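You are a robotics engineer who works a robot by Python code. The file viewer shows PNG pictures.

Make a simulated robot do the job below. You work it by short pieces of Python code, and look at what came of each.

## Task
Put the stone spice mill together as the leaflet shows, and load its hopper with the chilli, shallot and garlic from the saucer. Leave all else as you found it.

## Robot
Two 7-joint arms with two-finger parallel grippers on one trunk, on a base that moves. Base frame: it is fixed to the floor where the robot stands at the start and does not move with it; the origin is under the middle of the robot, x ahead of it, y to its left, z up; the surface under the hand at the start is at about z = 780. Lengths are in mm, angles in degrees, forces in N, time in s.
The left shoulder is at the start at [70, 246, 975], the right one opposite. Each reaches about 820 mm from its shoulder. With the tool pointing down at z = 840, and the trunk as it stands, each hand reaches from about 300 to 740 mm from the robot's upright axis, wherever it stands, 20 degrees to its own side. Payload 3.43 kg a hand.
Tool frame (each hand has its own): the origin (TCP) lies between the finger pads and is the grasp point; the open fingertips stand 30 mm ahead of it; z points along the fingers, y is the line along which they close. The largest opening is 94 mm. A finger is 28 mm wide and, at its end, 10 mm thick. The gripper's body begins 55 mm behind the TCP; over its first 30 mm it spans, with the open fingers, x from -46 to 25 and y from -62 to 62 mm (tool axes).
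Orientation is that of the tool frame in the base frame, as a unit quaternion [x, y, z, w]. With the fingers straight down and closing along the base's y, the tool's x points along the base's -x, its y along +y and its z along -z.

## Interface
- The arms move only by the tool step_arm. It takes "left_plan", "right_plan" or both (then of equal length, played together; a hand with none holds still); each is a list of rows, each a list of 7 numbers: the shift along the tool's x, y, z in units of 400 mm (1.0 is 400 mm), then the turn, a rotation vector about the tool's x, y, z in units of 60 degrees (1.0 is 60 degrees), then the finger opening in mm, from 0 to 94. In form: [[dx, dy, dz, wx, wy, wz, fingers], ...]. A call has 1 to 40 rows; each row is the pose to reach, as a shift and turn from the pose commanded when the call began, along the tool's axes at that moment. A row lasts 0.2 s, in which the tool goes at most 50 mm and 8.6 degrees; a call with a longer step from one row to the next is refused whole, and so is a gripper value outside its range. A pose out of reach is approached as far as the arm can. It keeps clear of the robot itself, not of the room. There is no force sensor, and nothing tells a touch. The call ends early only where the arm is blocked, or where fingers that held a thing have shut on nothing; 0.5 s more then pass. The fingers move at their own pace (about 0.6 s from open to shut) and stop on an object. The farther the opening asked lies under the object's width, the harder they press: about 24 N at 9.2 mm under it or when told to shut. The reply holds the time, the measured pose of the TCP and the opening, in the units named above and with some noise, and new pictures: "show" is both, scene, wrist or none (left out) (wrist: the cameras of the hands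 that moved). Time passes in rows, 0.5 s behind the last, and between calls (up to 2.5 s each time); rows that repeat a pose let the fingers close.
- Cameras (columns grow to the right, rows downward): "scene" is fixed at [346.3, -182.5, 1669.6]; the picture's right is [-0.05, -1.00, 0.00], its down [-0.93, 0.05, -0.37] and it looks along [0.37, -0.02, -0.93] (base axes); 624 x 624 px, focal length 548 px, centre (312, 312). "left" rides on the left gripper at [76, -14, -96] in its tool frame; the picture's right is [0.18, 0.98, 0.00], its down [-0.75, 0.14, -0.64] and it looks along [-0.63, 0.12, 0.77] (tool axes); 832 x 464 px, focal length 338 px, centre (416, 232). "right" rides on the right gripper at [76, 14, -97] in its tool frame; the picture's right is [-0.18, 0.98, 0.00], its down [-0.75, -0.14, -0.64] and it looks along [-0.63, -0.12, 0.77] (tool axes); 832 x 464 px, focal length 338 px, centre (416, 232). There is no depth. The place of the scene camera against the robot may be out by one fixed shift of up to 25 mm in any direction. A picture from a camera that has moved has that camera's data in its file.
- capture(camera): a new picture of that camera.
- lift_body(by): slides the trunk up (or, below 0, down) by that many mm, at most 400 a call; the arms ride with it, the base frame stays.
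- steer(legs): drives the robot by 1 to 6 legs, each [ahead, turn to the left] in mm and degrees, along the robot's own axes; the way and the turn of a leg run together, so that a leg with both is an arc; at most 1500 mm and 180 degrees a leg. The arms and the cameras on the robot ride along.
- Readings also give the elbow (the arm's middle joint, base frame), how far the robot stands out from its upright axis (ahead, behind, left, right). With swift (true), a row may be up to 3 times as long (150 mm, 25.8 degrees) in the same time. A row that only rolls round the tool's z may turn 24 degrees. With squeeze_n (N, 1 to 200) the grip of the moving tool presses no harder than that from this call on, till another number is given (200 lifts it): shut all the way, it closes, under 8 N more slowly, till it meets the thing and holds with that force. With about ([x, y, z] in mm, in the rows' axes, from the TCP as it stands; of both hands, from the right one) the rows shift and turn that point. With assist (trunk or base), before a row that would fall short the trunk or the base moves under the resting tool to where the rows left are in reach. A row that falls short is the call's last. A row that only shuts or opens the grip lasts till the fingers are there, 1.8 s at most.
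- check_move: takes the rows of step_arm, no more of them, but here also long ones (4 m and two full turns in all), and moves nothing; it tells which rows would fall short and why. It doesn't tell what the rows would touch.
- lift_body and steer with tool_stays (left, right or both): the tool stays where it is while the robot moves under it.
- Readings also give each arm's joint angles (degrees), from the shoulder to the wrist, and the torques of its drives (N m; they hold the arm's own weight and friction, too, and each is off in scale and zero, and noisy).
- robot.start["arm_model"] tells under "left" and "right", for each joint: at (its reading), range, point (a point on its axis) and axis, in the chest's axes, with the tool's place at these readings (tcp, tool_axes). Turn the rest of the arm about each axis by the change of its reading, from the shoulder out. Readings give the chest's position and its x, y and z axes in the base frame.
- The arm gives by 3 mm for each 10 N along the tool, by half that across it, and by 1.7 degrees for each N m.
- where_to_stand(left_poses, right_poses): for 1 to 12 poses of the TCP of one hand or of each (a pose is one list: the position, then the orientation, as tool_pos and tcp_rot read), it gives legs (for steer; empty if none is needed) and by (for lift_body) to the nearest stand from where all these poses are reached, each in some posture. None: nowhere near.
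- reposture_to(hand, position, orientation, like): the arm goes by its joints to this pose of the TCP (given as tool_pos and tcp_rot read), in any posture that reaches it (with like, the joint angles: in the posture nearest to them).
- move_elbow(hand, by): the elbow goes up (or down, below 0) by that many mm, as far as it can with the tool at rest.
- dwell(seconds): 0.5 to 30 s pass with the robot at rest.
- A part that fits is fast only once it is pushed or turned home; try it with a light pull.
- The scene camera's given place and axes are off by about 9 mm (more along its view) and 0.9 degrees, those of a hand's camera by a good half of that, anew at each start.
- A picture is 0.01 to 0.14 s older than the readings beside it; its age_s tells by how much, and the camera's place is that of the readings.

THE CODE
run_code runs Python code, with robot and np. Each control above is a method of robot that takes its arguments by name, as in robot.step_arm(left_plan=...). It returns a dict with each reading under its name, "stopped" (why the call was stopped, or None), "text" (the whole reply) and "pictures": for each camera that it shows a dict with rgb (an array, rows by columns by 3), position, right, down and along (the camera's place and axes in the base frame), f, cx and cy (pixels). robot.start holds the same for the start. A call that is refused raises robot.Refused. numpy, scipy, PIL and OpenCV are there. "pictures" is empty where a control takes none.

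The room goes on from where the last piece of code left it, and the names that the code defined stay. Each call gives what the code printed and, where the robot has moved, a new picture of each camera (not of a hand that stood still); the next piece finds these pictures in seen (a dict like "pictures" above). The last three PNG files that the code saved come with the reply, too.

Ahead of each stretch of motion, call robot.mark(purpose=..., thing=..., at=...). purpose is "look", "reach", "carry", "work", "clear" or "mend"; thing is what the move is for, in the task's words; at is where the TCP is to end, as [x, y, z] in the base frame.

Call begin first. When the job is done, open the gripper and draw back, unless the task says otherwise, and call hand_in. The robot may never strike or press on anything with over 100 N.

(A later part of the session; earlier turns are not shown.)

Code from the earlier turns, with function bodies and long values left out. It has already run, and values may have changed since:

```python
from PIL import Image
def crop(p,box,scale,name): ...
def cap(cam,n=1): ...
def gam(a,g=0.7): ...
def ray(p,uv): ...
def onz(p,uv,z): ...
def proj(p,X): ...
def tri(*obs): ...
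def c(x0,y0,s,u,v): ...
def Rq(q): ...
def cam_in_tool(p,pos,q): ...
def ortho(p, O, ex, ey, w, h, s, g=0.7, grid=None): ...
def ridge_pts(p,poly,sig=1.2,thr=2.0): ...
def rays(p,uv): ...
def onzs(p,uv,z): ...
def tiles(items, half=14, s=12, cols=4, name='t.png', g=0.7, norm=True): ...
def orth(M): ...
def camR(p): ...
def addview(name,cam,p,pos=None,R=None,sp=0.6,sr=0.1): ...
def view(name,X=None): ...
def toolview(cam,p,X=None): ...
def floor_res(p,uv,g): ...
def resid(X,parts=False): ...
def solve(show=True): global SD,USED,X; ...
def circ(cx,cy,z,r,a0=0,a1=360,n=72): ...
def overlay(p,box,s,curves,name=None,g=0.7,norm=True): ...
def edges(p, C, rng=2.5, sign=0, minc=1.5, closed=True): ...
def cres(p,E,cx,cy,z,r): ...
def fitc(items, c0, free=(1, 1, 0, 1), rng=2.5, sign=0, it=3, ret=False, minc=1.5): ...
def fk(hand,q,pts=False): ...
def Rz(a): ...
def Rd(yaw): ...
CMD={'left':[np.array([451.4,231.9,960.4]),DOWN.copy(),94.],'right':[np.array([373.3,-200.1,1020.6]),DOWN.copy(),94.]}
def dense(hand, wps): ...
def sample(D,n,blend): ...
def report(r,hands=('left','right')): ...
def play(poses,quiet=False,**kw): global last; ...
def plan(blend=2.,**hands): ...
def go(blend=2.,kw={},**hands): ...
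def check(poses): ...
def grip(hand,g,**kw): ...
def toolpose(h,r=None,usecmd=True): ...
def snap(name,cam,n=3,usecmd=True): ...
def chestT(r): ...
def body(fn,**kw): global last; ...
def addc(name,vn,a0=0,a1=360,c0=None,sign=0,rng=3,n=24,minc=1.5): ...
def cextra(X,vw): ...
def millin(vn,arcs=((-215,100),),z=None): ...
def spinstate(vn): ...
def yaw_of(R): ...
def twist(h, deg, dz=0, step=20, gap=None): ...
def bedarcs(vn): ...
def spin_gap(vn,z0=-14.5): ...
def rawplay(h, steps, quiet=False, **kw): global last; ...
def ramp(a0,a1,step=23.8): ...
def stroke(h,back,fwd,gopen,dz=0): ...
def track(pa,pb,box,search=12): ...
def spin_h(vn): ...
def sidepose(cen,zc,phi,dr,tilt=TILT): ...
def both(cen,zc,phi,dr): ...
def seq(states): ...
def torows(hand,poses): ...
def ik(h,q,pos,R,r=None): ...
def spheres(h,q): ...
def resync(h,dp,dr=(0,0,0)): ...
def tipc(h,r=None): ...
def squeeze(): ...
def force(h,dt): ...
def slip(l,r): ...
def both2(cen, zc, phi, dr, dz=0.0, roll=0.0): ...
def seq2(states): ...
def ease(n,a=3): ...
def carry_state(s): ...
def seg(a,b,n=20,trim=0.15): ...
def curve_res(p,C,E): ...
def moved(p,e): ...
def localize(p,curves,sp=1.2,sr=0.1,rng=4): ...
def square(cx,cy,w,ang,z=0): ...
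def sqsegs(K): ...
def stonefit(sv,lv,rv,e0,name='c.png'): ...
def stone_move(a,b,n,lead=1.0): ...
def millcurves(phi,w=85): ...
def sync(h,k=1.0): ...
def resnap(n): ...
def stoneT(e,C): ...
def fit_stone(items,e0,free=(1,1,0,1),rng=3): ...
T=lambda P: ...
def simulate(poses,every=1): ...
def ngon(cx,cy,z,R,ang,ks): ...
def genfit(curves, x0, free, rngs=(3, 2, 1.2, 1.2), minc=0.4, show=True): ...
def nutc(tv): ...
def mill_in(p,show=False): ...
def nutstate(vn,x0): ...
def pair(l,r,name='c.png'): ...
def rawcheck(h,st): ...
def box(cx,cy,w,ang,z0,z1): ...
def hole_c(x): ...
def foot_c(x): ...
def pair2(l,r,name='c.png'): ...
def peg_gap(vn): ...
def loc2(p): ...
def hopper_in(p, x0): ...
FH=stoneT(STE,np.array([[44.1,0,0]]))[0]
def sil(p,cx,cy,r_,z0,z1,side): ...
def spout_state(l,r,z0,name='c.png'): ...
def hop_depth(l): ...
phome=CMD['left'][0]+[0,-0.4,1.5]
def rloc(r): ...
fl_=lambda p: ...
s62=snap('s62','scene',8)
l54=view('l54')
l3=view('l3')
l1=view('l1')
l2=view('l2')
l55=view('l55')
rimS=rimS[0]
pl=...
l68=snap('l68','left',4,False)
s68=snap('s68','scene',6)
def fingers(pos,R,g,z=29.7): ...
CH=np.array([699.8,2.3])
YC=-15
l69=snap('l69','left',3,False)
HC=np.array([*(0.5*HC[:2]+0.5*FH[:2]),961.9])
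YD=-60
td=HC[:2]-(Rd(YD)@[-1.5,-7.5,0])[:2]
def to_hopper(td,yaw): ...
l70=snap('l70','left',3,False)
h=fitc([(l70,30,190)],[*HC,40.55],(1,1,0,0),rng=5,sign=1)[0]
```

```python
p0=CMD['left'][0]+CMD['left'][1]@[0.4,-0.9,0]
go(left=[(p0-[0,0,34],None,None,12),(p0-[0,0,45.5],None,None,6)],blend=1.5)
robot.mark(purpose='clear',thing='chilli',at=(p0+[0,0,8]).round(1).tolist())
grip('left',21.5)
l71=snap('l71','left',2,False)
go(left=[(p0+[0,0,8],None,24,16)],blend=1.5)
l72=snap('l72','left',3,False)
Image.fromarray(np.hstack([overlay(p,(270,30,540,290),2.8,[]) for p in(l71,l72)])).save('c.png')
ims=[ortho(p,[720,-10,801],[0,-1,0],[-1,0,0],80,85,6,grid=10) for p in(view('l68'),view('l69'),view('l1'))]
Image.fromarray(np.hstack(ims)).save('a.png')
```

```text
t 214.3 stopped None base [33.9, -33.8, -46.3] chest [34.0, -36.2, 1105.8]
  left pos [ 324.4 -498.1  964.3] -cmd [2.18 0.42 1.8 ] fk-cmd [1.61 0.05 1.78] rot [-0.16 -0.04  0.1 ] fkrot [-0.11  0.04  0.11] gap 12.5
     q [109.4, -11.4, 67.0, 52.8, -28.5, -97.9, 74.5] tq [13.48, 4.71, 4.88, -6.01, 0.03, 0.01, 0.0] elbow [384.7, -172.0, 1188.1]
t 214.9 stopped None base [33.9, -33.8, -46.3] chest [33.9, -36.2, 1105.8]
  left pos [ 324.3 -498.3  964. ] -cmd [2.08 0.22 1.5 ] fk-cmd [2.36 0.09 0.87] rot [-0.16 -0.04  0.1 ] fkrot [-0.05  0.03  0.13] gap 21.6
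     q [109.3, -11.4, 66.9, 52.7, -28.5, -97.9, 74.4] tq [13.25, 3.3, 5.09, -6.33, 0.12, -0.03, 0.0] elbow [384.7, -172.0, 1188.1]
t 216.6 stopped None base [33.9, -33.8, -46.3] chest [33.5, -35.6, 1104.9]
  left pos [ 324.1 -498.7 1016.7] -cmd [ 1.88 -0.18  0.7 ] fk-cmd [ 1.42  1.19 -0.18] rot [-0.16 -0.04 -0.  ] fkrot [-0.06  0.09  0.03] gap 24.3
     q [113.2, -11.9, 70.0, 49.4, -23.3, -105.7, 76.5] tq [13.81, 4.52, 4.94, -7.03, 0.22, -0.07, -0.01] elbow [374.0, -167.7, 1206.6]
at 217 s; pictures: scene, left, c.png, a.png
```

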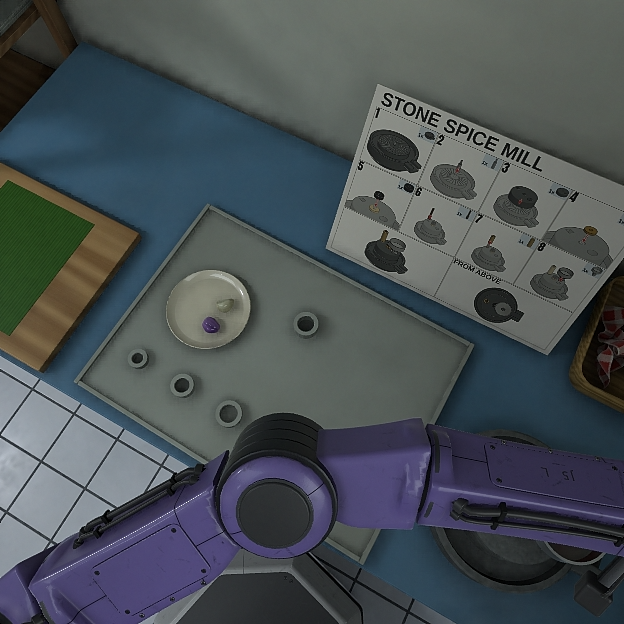

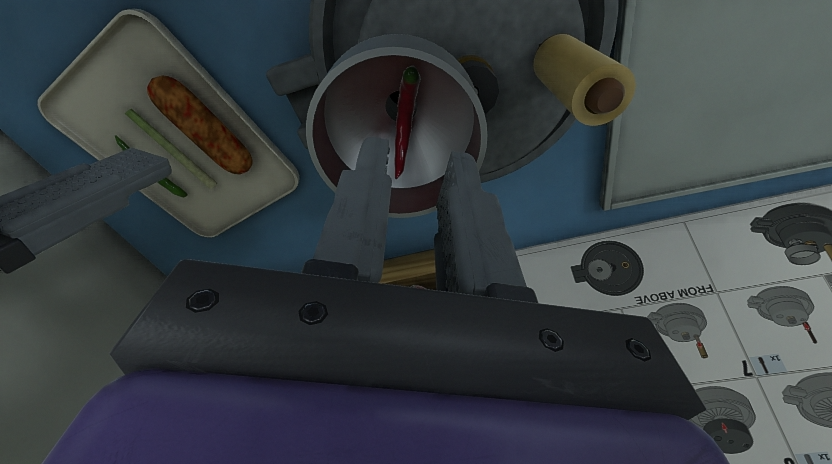

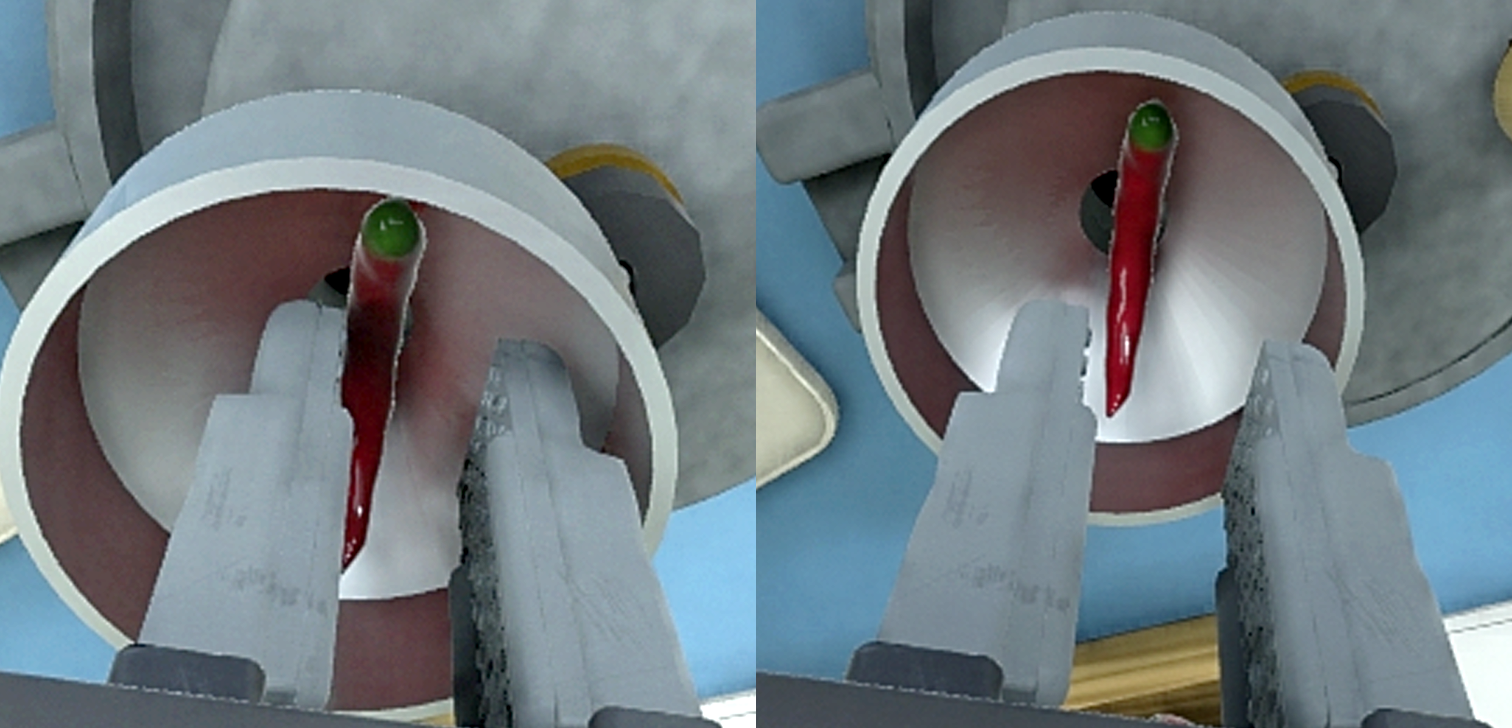

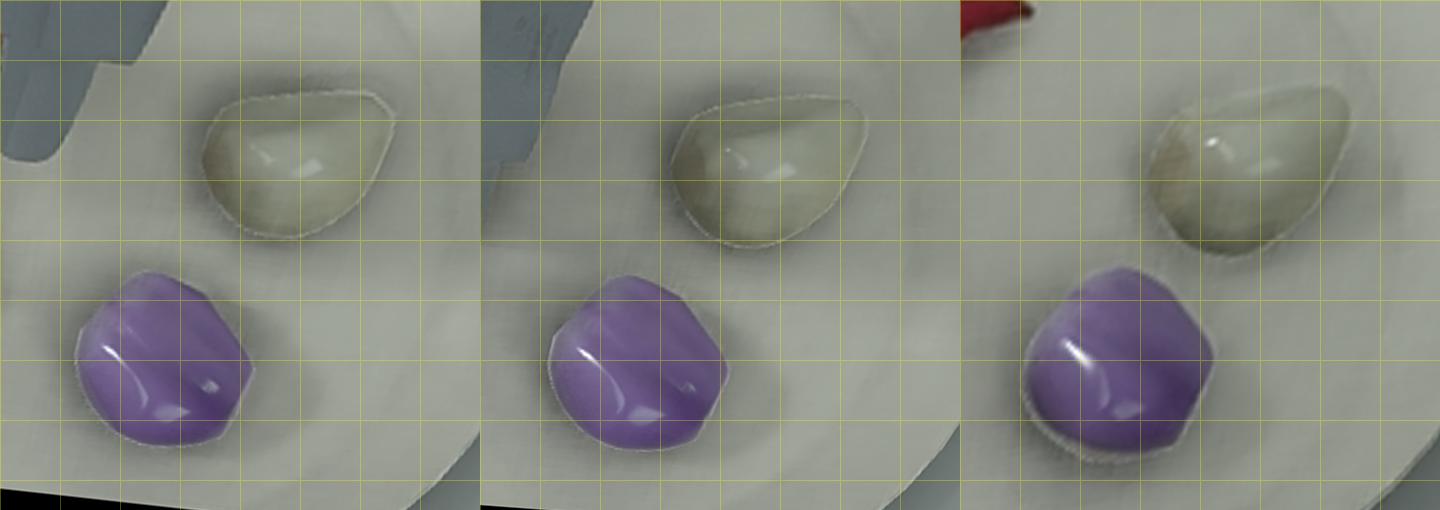

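```python
sync('left',0.6)
SH=np.array([660.0,-37.6]); YSH=-36
robot.mark(purpose='reach',thing='shallot',at=[660,-37.6,826.5])
pl=plan(left=[([350,-465,1030],None,28,40),([430,-355,1025],Rd(-54),34,44),([SH[0]-12,SH[1]-16,900],Rd(YSH),42,45),([*SH,862],None,42,22)],blend=2.2); check(pl); simulate(pl,30)
play(pl)
l73=snap('l73','left',3,False); s73=snap('s73','scene',6); sync('left',0.7)
overlay(l73,(290,40,540,240),4.5,[fingers(np.r_[SH,832],Rd(YSH),42),circ(*rimS)],'c.png');
```

```text
every row is in reach
1 clear 90 err 0.1 [ 114.  -10.   70.   52.  -23. -105.   77.] elbow [ 382. -160. 1209.]
18 clear 383 err 0.0 [124.  87.  46. 107. -62. -96.  59.] elbow [ 498.  251. 1108.]
least clearance 90
t 220.6 stopped None base [33.9, -33.8, -46.3] chest [33.7, -35.3, 1105.2]
  left pos [660.3 -36.5 861.9] -cmd [ 0.3  1.1 -0.1] fk-cmd [-0.43  1.75 -0.97] rot [ 0.18  0.18 -0.11] fkrot [ 0.13  0.17 -0.13] gap 40.4
     q [124.9, 87.4, 45.5, 107.0, -62.0, -96.6, 58.9] tq [6.87, -9.4, 7.45, -0.04, 0.06, 0.05, -0.02] elbow [498.4, 251.5, 1110.6]
at 221 s; pictures: scene, left, c.png
```

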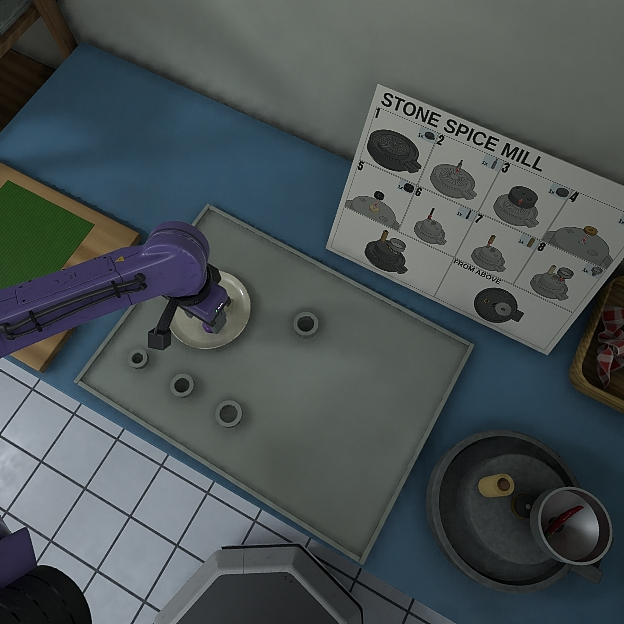

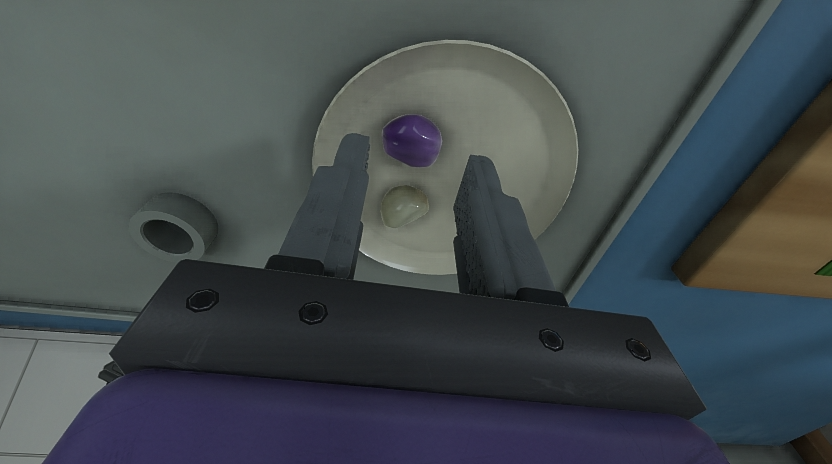

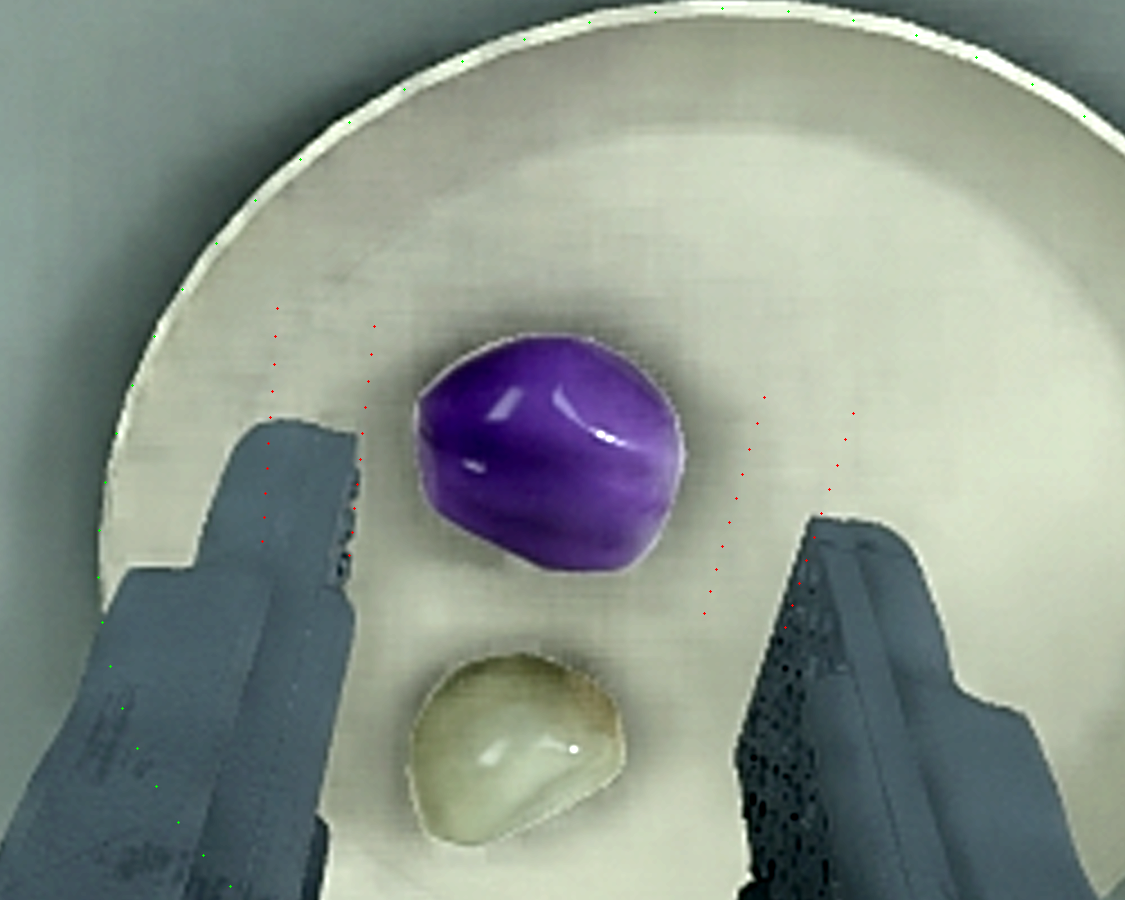

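```python
go(left=[([*SH,836],Rd(-33),None,12),([*SH,826.6],None,None,5)],blend=1.5)
r=grip('left',0); assert 22<r['left_finger_gap']<32
l74=snap('l74','left',2,False)
td=HC[:2]-(Rd(YD)@[0,-3,0])[:2]
robot.mark(purpose='carry',thing='shallot',at=[*td.round(1).tolist(),964])
Image.fromarray(overlay(l74,(290,70,540,280),4,[])).save('c.png')
```

```text
t 222.2 stopped None base [33.9, -33.8, -46.3] chest [33.6, -35.4, 1105.2]
  left pos [659.8 -37.4 825.5] -cmd [-0.2  0.2 -1.1] fk-cmd [-0.73 -0.38 -0.58] rot [-0.3   0.21  0.12] fkrot [-0.35  0.24  0.09] gap 40.4
     q [121.5, 85.3, 42.6, 105.5, -65.9, -87.7, 58.7] tq [6.98, -9.78, 7.03, -1.18, 0.03, 0.05, 0.03] elbow [503.5, 244.8, 1108.8]
t 223.1 stopped None base [33.9, -33.8, -46.3] chest [33.6, -35.4, 1105.2]
  left pos [659.8 -37.6 824.4] -cmd [-0.2  0.  -2.2] fk-cmd [-0.44  0.88 -0.96] rot [-0.3   0.21  0.12] fkrot [-0.3   0.22  0.08] gap 29.0
     q [121.5, 85.5, 42.6, 105.5, -66.0, -87.8, 58.6] tq [7.46, -8.47, 7.05, -0.03, 0.03, -0.12, -0.05] elbow [504.3, 245.1, 1110.3]
at 223 s; pictures: scene, left, c.png
```

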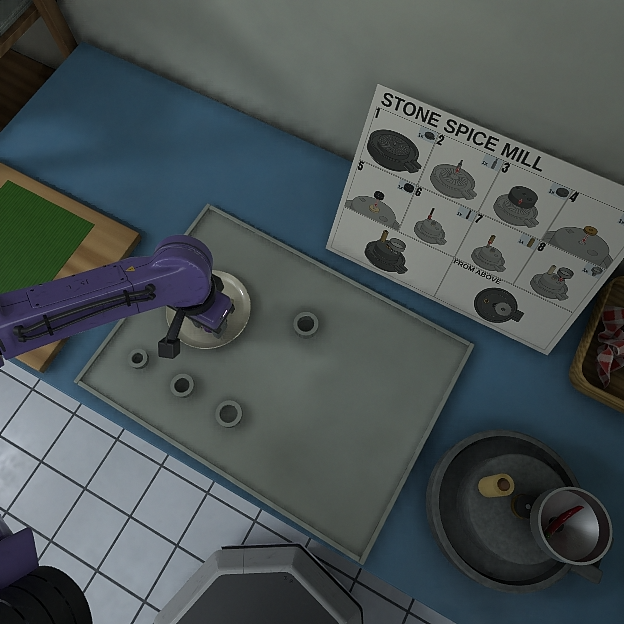

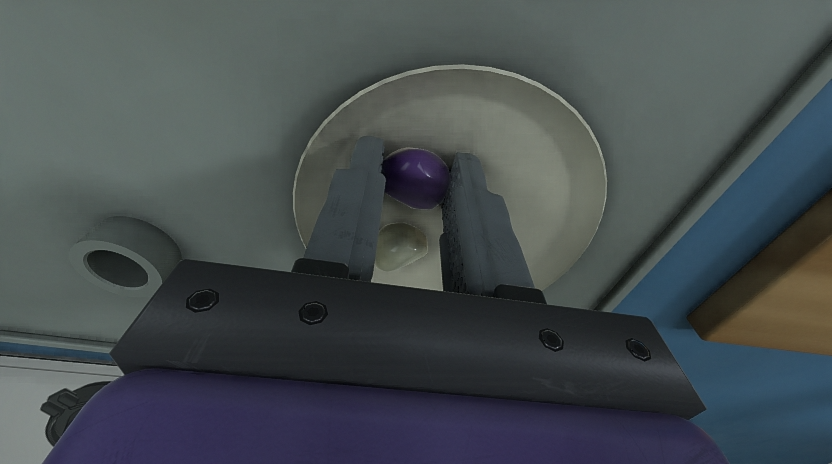

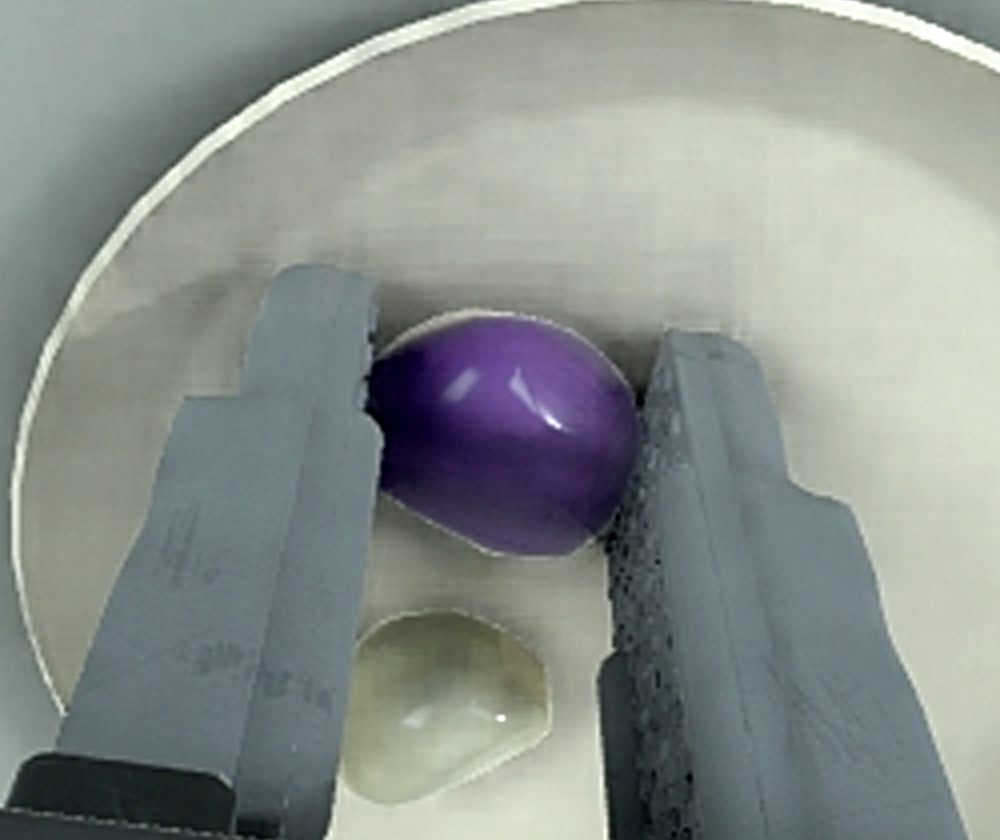

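```python
r=play(to_hopper(td,YD))
L=snap('l75','left',3,False)
h=fitc([(L,30,190)],[*HC,40.55],(1,1,0,0),rng=5,sign=1)[0]
print(h, L['tR'].T@(h[:3]-L['tpos']), L['tpos'])
print(CMD['left'])
```

```text
every row is in reach
1 clear 383 err 0.0 [122.  85.  43. 106. -66. -89.  59.] elbow [ 502.  245. 1110.]
22 clear 74 err 0.0 [ 113.  -14.   68.   48.  -23. -105.   75.] elbow [ 368. -170. 1201.]
least clearance 74
t 227.9 stopped None base [33.9, -33.8, -46.3] chest [33.4, -35.7, 1104.8]
  left pos [ 320.6 -503.8 1009.3] -cmd [ 0.55 -1.84  1.3 ] fk-cmd [ 0.93 -0.25  0.23] rot [-0.06 -0.1   0.16] fkrot [-0.12 -0.05  0.17] gap 28.9
     q [112.3, -13.3, 69.4, 47.7, -23.7, -105.1, 76.0] tq [13.36, 4.15, 4.53, -6.87, 0.04, 0.1, 0.0] elbow [371.3, -171.4, 1203.2]
[ 316.42 -503.34  961.9    40.55] [ 2.01 -3.96 46.86] [ 320.79 -503.01 1008.76]
[array([ 320.05, -501.96, 1008.  ]), array([[-0.5 ,  0.87,  0.  ],
       [ 0.87,  0.5 ,  0.  ],
       [ 0.  ,  0.  , -1.  ]]), 0.0]
at 228 s; pictures: scene, left
```

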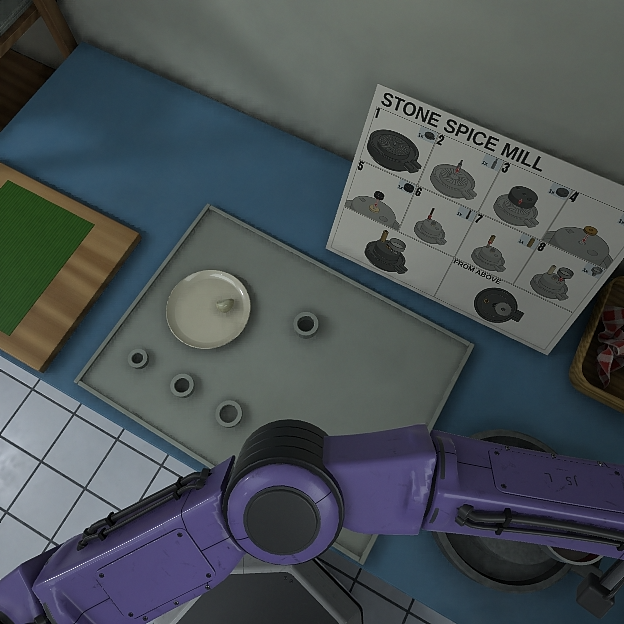

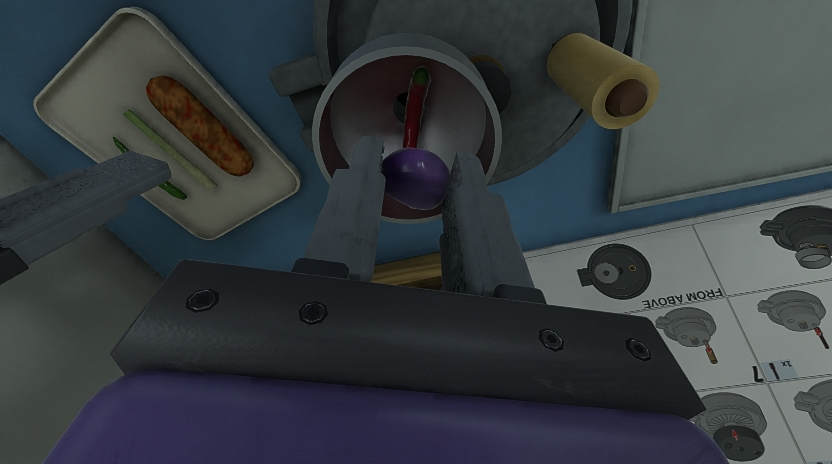

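```python
import inspect
Rr=snap('r75','right',3,False)
from PIL import Image
def crop(p,box,sc,fn):
    im=Image.fromarray(np.clip(p['rgb'].astype(float)*1.6,0,255).astype(np.uint8)).crop(box)
    im.resize((int(im.width*sc),int(im.height*sc)),Image.LANCZOS).save(fn)
crop(Rr,(0,0,832,464),1.3,'a.png')
crop(L,(290,10,530,250),4,'b.png')
```

```text
at 228 s; pictures: a.png, b.png
```

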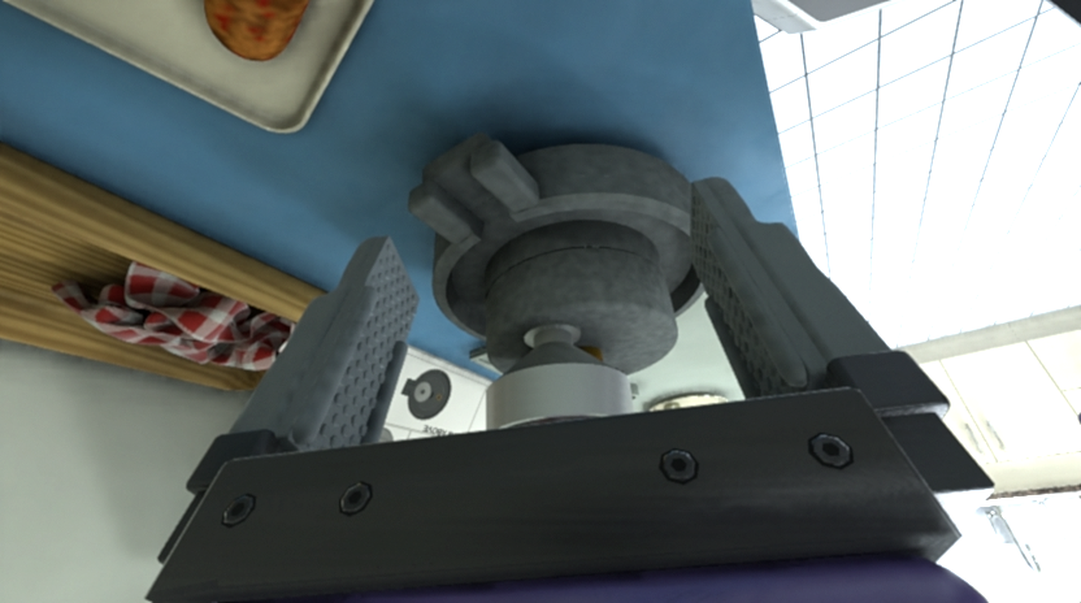

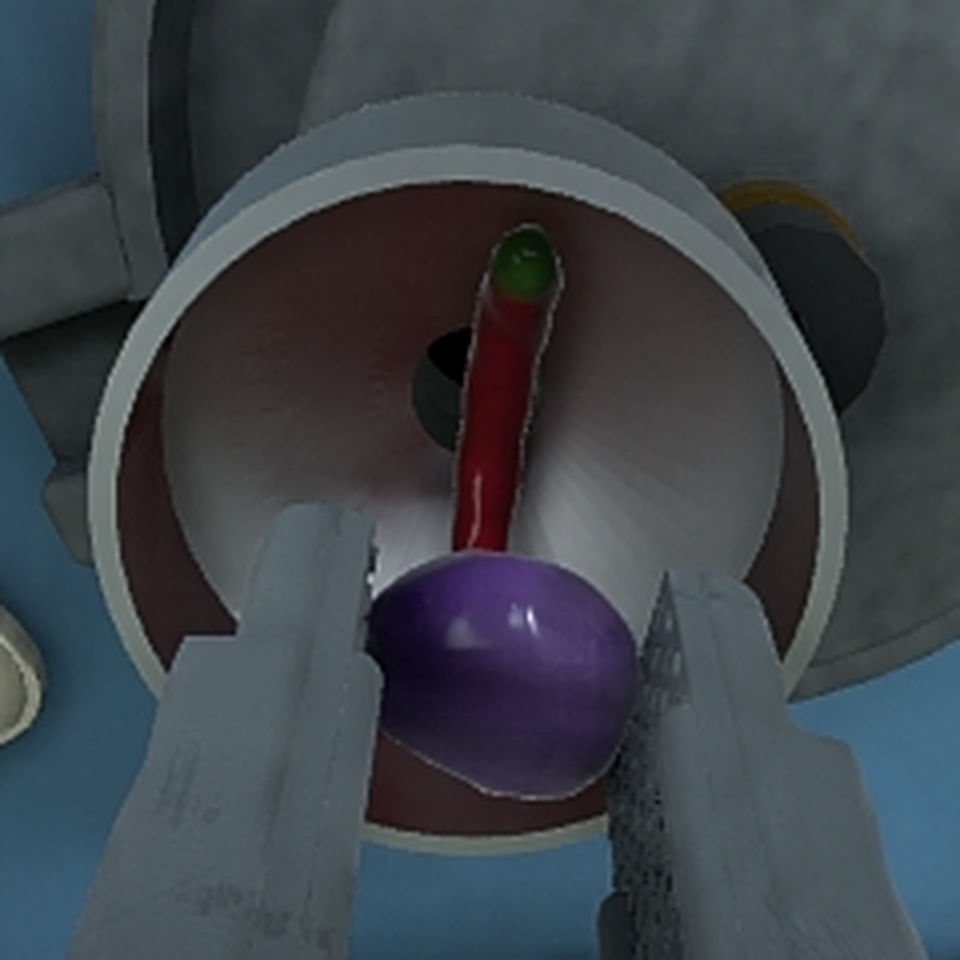

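```python
p=CMD['left'][0]+CMD['left'][1]@np.array([1.5,-2.2,0])
robot.mark(purpose='carry',thing='shallot',at=[float(p[0]),float(p[1]),963.0])
go(left=[([p[0],p[1],992],None,None,12),([p[0],p[1],963],None,None,10)],blend=1.0)
L=snap('l76','left',3,False)
h=fitc([(L,30,190)],[*HC,40.55],(1,1,0,0),rng=5,sign=1)[0]
print(h, L['tR'].T@(h[:3]-L['tpos']), L['tpos'])
crop(L,(250,60,590,330),3,'b.png')
```

```text
t 229.6 stopped None base [33.9, -33.8, -46.3] chest [33.5, -35.6, 1104.8]
  left pos [ 318.1 -503.   963.1] -cmd [ 0.7  -1.23  0.1 ] fk-cmd [ 0.44 -0.38 -0.06] rot [-0.06 -0.1   0.16] fkrot [-0.12 -0.02  0.13] gap 28.9
     q [109.4, -13.1, 66.3, 50.9, -27.5, -98.0, 74.2] tq [13.22, 4.42, 4.77, -6.35, 0.0, 0.04, 0.0] elbow [376.1, -174.0, 1188.1]
[ 316.22 -502.69  961.9    40.55] [ 0.78 -1.57  1.12] [ 317.97 -502.57  963.02]
at 230 s; pictures: scene, left, b.png
```

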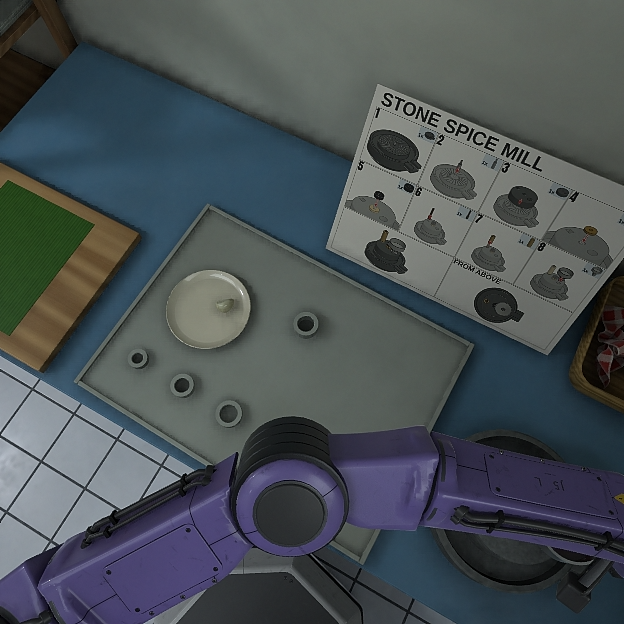

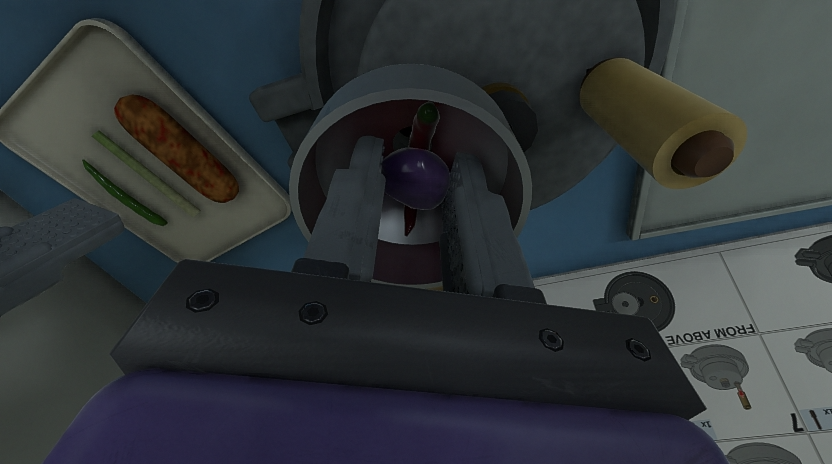

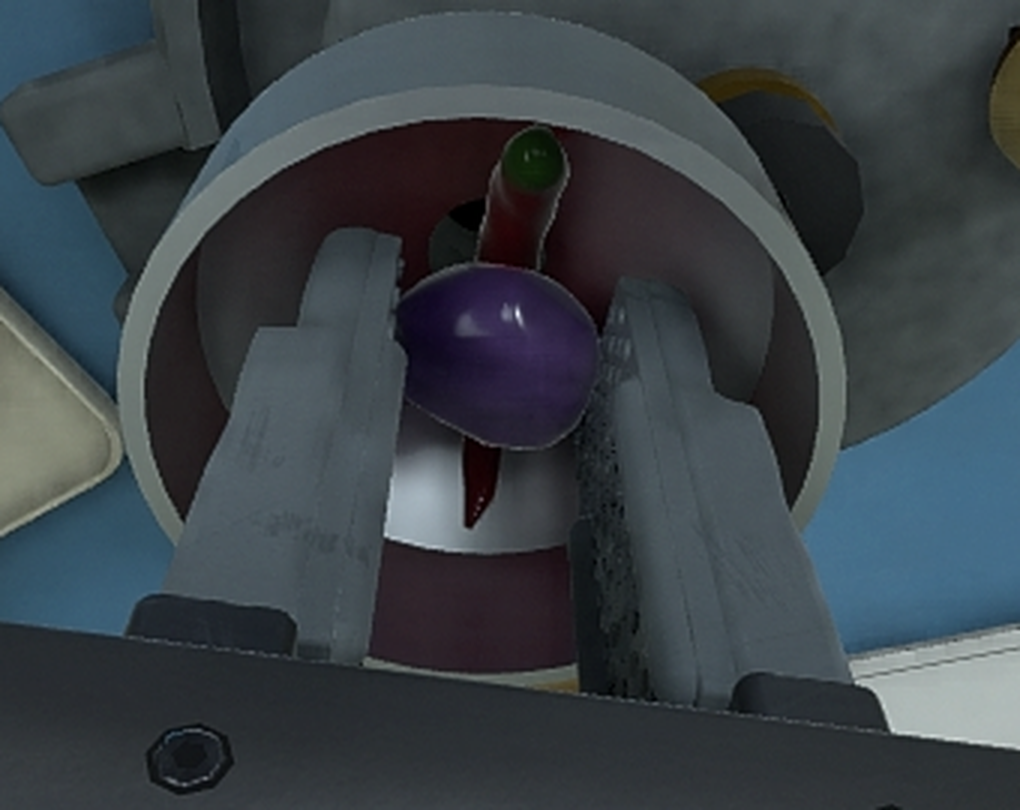

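```python
robot.mark(purpose='clear',thing='shallot',at=[float(p[0]),float(p[1]),1016.0])
grip('left',37)
L=snap('l77','left',2,False)
crop(L,(250,60,590,330),3,'b.png')
```

```text
t 230.2 stopped None base [33.9, -33.8, -46.3] chest [33.5, -35.6, 1104.8]
  left pos [ 318.  -503.1  962.9] -cmd [ 0.6  -1.33 -0.1 ] fk-cmd [ 0.55 -0.59 -0.29] rot [-0.06 -0.1   0.16] fkrot [-0.11 -0.12  0.15] gap 36.8
     q [109.4, -13.2, 66.2, 50.8, -27.5, -98.0, 74.2] tq [13.5, 3.73, 4.91, -6.96, 0.18, -0.07, 0.01] elbow [375.6, -174.7, 1189.1]
at 230 s; pictures: scene, left, b.png
```

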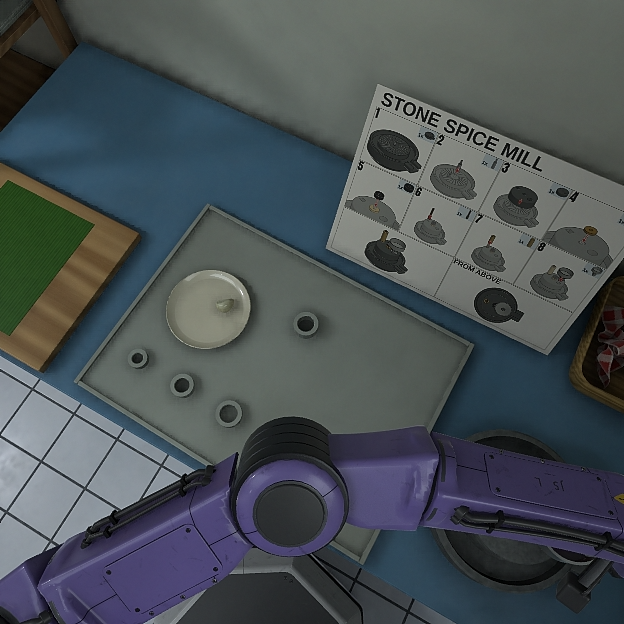

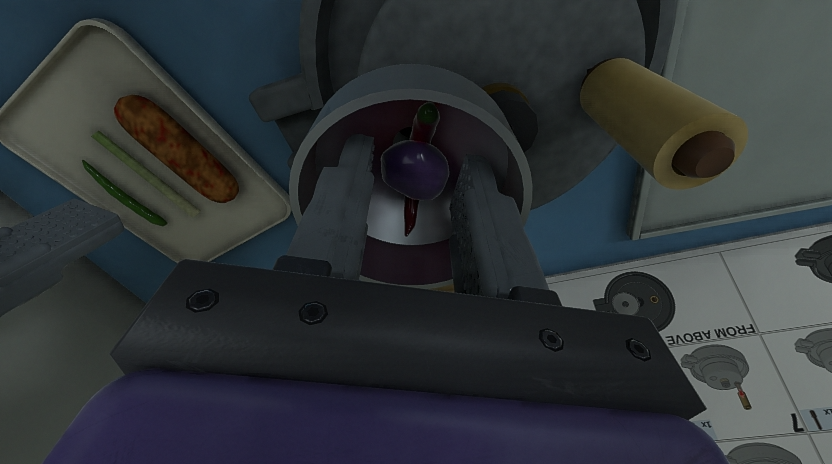

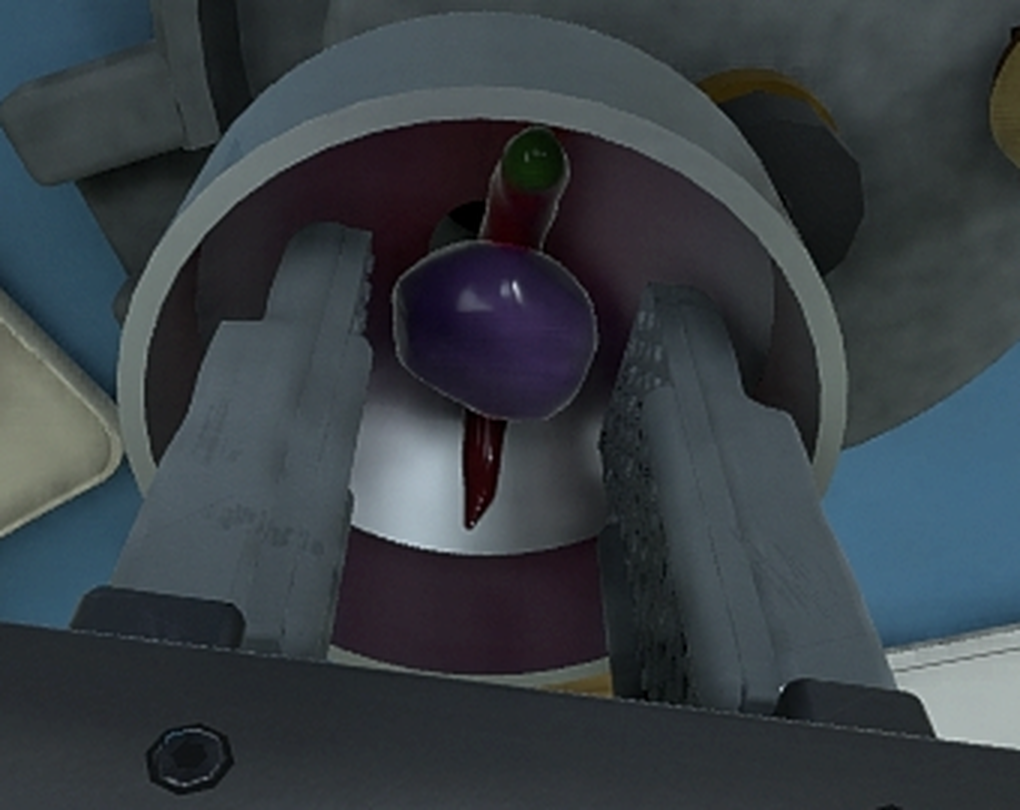

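```python
S=snap('s77','scene',4,False)
gx,gy=693,-61
overlay(S,(185,270,265,340),10,[fingers(np.array([gx,gy,825.]),Rd(-80),36)],'c.png')
V=view('l74'); print(V['tpos'])
overlay(V,(250,20,650,330),2.5,[fingers(np.array([gx,gy,825.]),Rd(-80),36)],'b.png')
```

```text
[659.68 -37.16 825.02]
at 230 s; pictures: c.png, b.png
```

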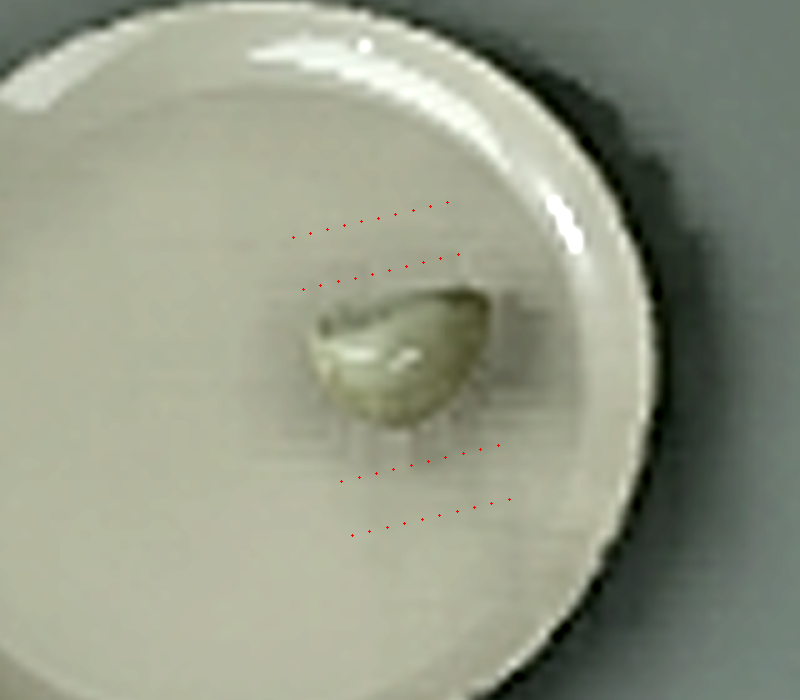

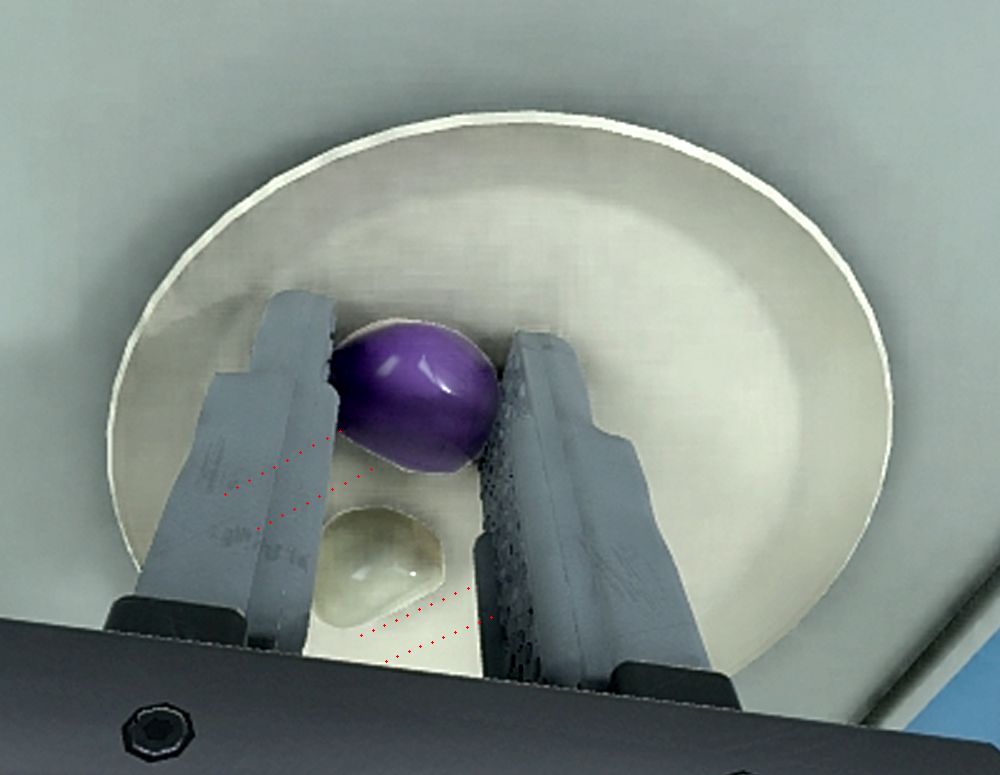

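```python
go(left=[([p[0],p[1],1016],None,None,20)])
L=snap('l78','left',2,False)
crop(L,(290,0,530,240),3.5,'a.png')
gx,gy=693.5,-61
robot.mark(purpose='reach',thing='garlic',at=[gx,gy,825.0])
sync('left',0.6)
pl=plan(left=[([350,-465,1030],None,37,40),([430,-355,1025],Rd(-66),37,44),([gx-12,gy-16,900],Rd(-80),37,45),([gx,gy,862],None,37,22)],blend=2.2)
check(pl); simulate(pl,10)
```

```text
t 231.7 stopped None base [33.9, -33.8, -46.3] chest [34.2, -35.5, 1105.3]
  left pos [ 318.8 -503.  1017.3] -cmd [ 1.4  -1.23  1.3 ] fk-cmd [ 0.8  -0.23  0.25] rot [-0.06 -0.1   0.16] fkrot [-0.16 -0.12  0.12] gap 36.8
     q [113.0, -13.7, 69.8, 47.3, -22.9, -106.1, 76.6] tq [14.2, 4.32, 4.59, -7.04, 0.21, -0.12, 0.01] elbow [367.8, -169.1, 1204.1]
every row is in reach
1 clear 83 err 0.2 [ 114.  -12.   70.   50.  -23. -106.   77.] elbow [ 376. -164. 1208.]
11 clear 383 err 0.0 [ 118.   61.   63.  107.  -47. -102.   46.] elbow [ 540.  139. 1169.]
18 clear 383 err 0.0 [109.  80.  60.  97. -60. -94.  11.] elbow [ 519.  218. 1117.]
least clearance 83
at 232 s; pictures: scene, left, a.png
```

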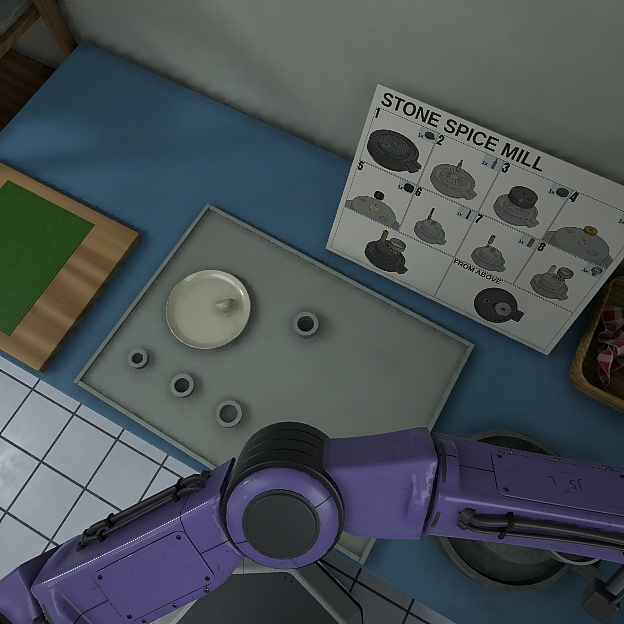

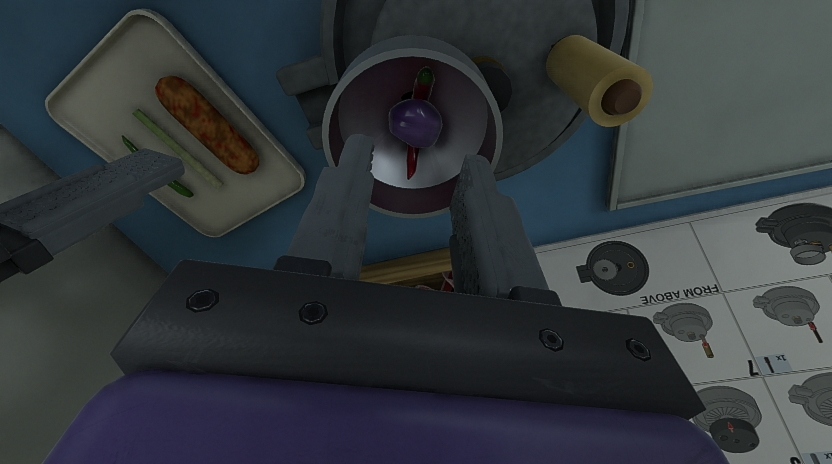

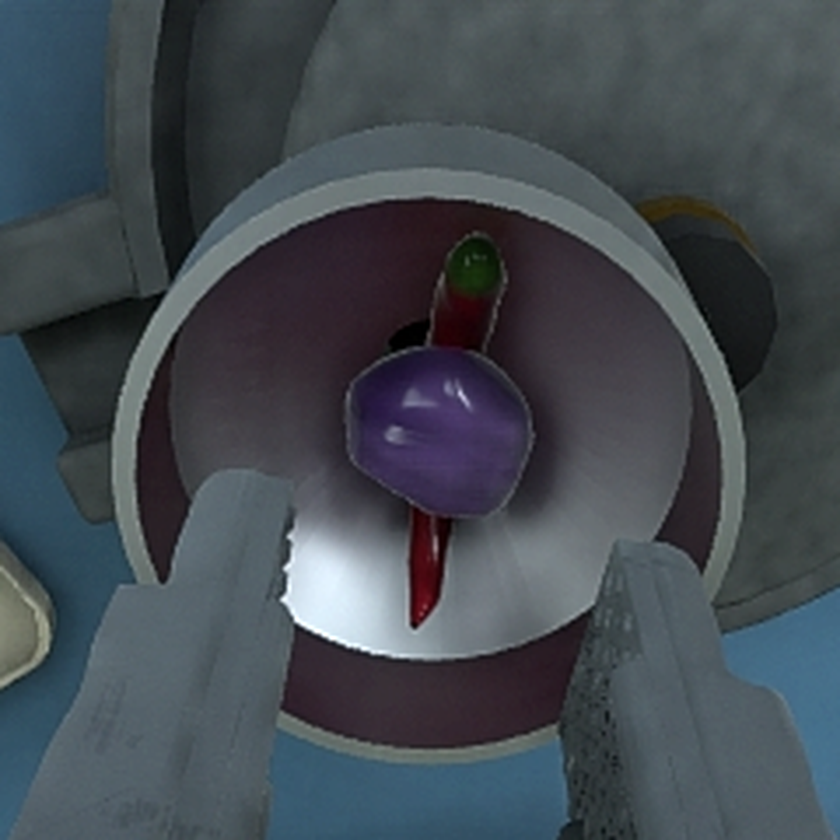

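```python
play(pl)
L=snap('l79','left',3,False)
overlay(L,(250,10,600,260),2.8,[fingers(np.array([gx,gy,825.]),Rd(-80),37)],'b.png')
print(L['tpos'])
```

```text
t 235.8 stopped None base [33.9, -33.8, -46.3] chest [34.7, -35.3, 1104.2]
  left pos [692.3 -62.4 860.3] -cmd [-1.2 -1.4 -1.7] fk-cmd [ 0.34  0.25 -1.26] rot [-0.18  0.15  0.14] fkrot [-0.25  0.14  0.07] gap 36.8
     q [112.2, 79.3, 56.6, 97.1, -59.3, -93.1, 10.8] tq [8.55, -7.62, 7.6, -2.02, -0.02, 0.03, 0.01] elbow [519.9, 217.8, 1117.6]
[693.07 -61.58 860.52]
at 236 s; pictures: scene, left, b.png
```

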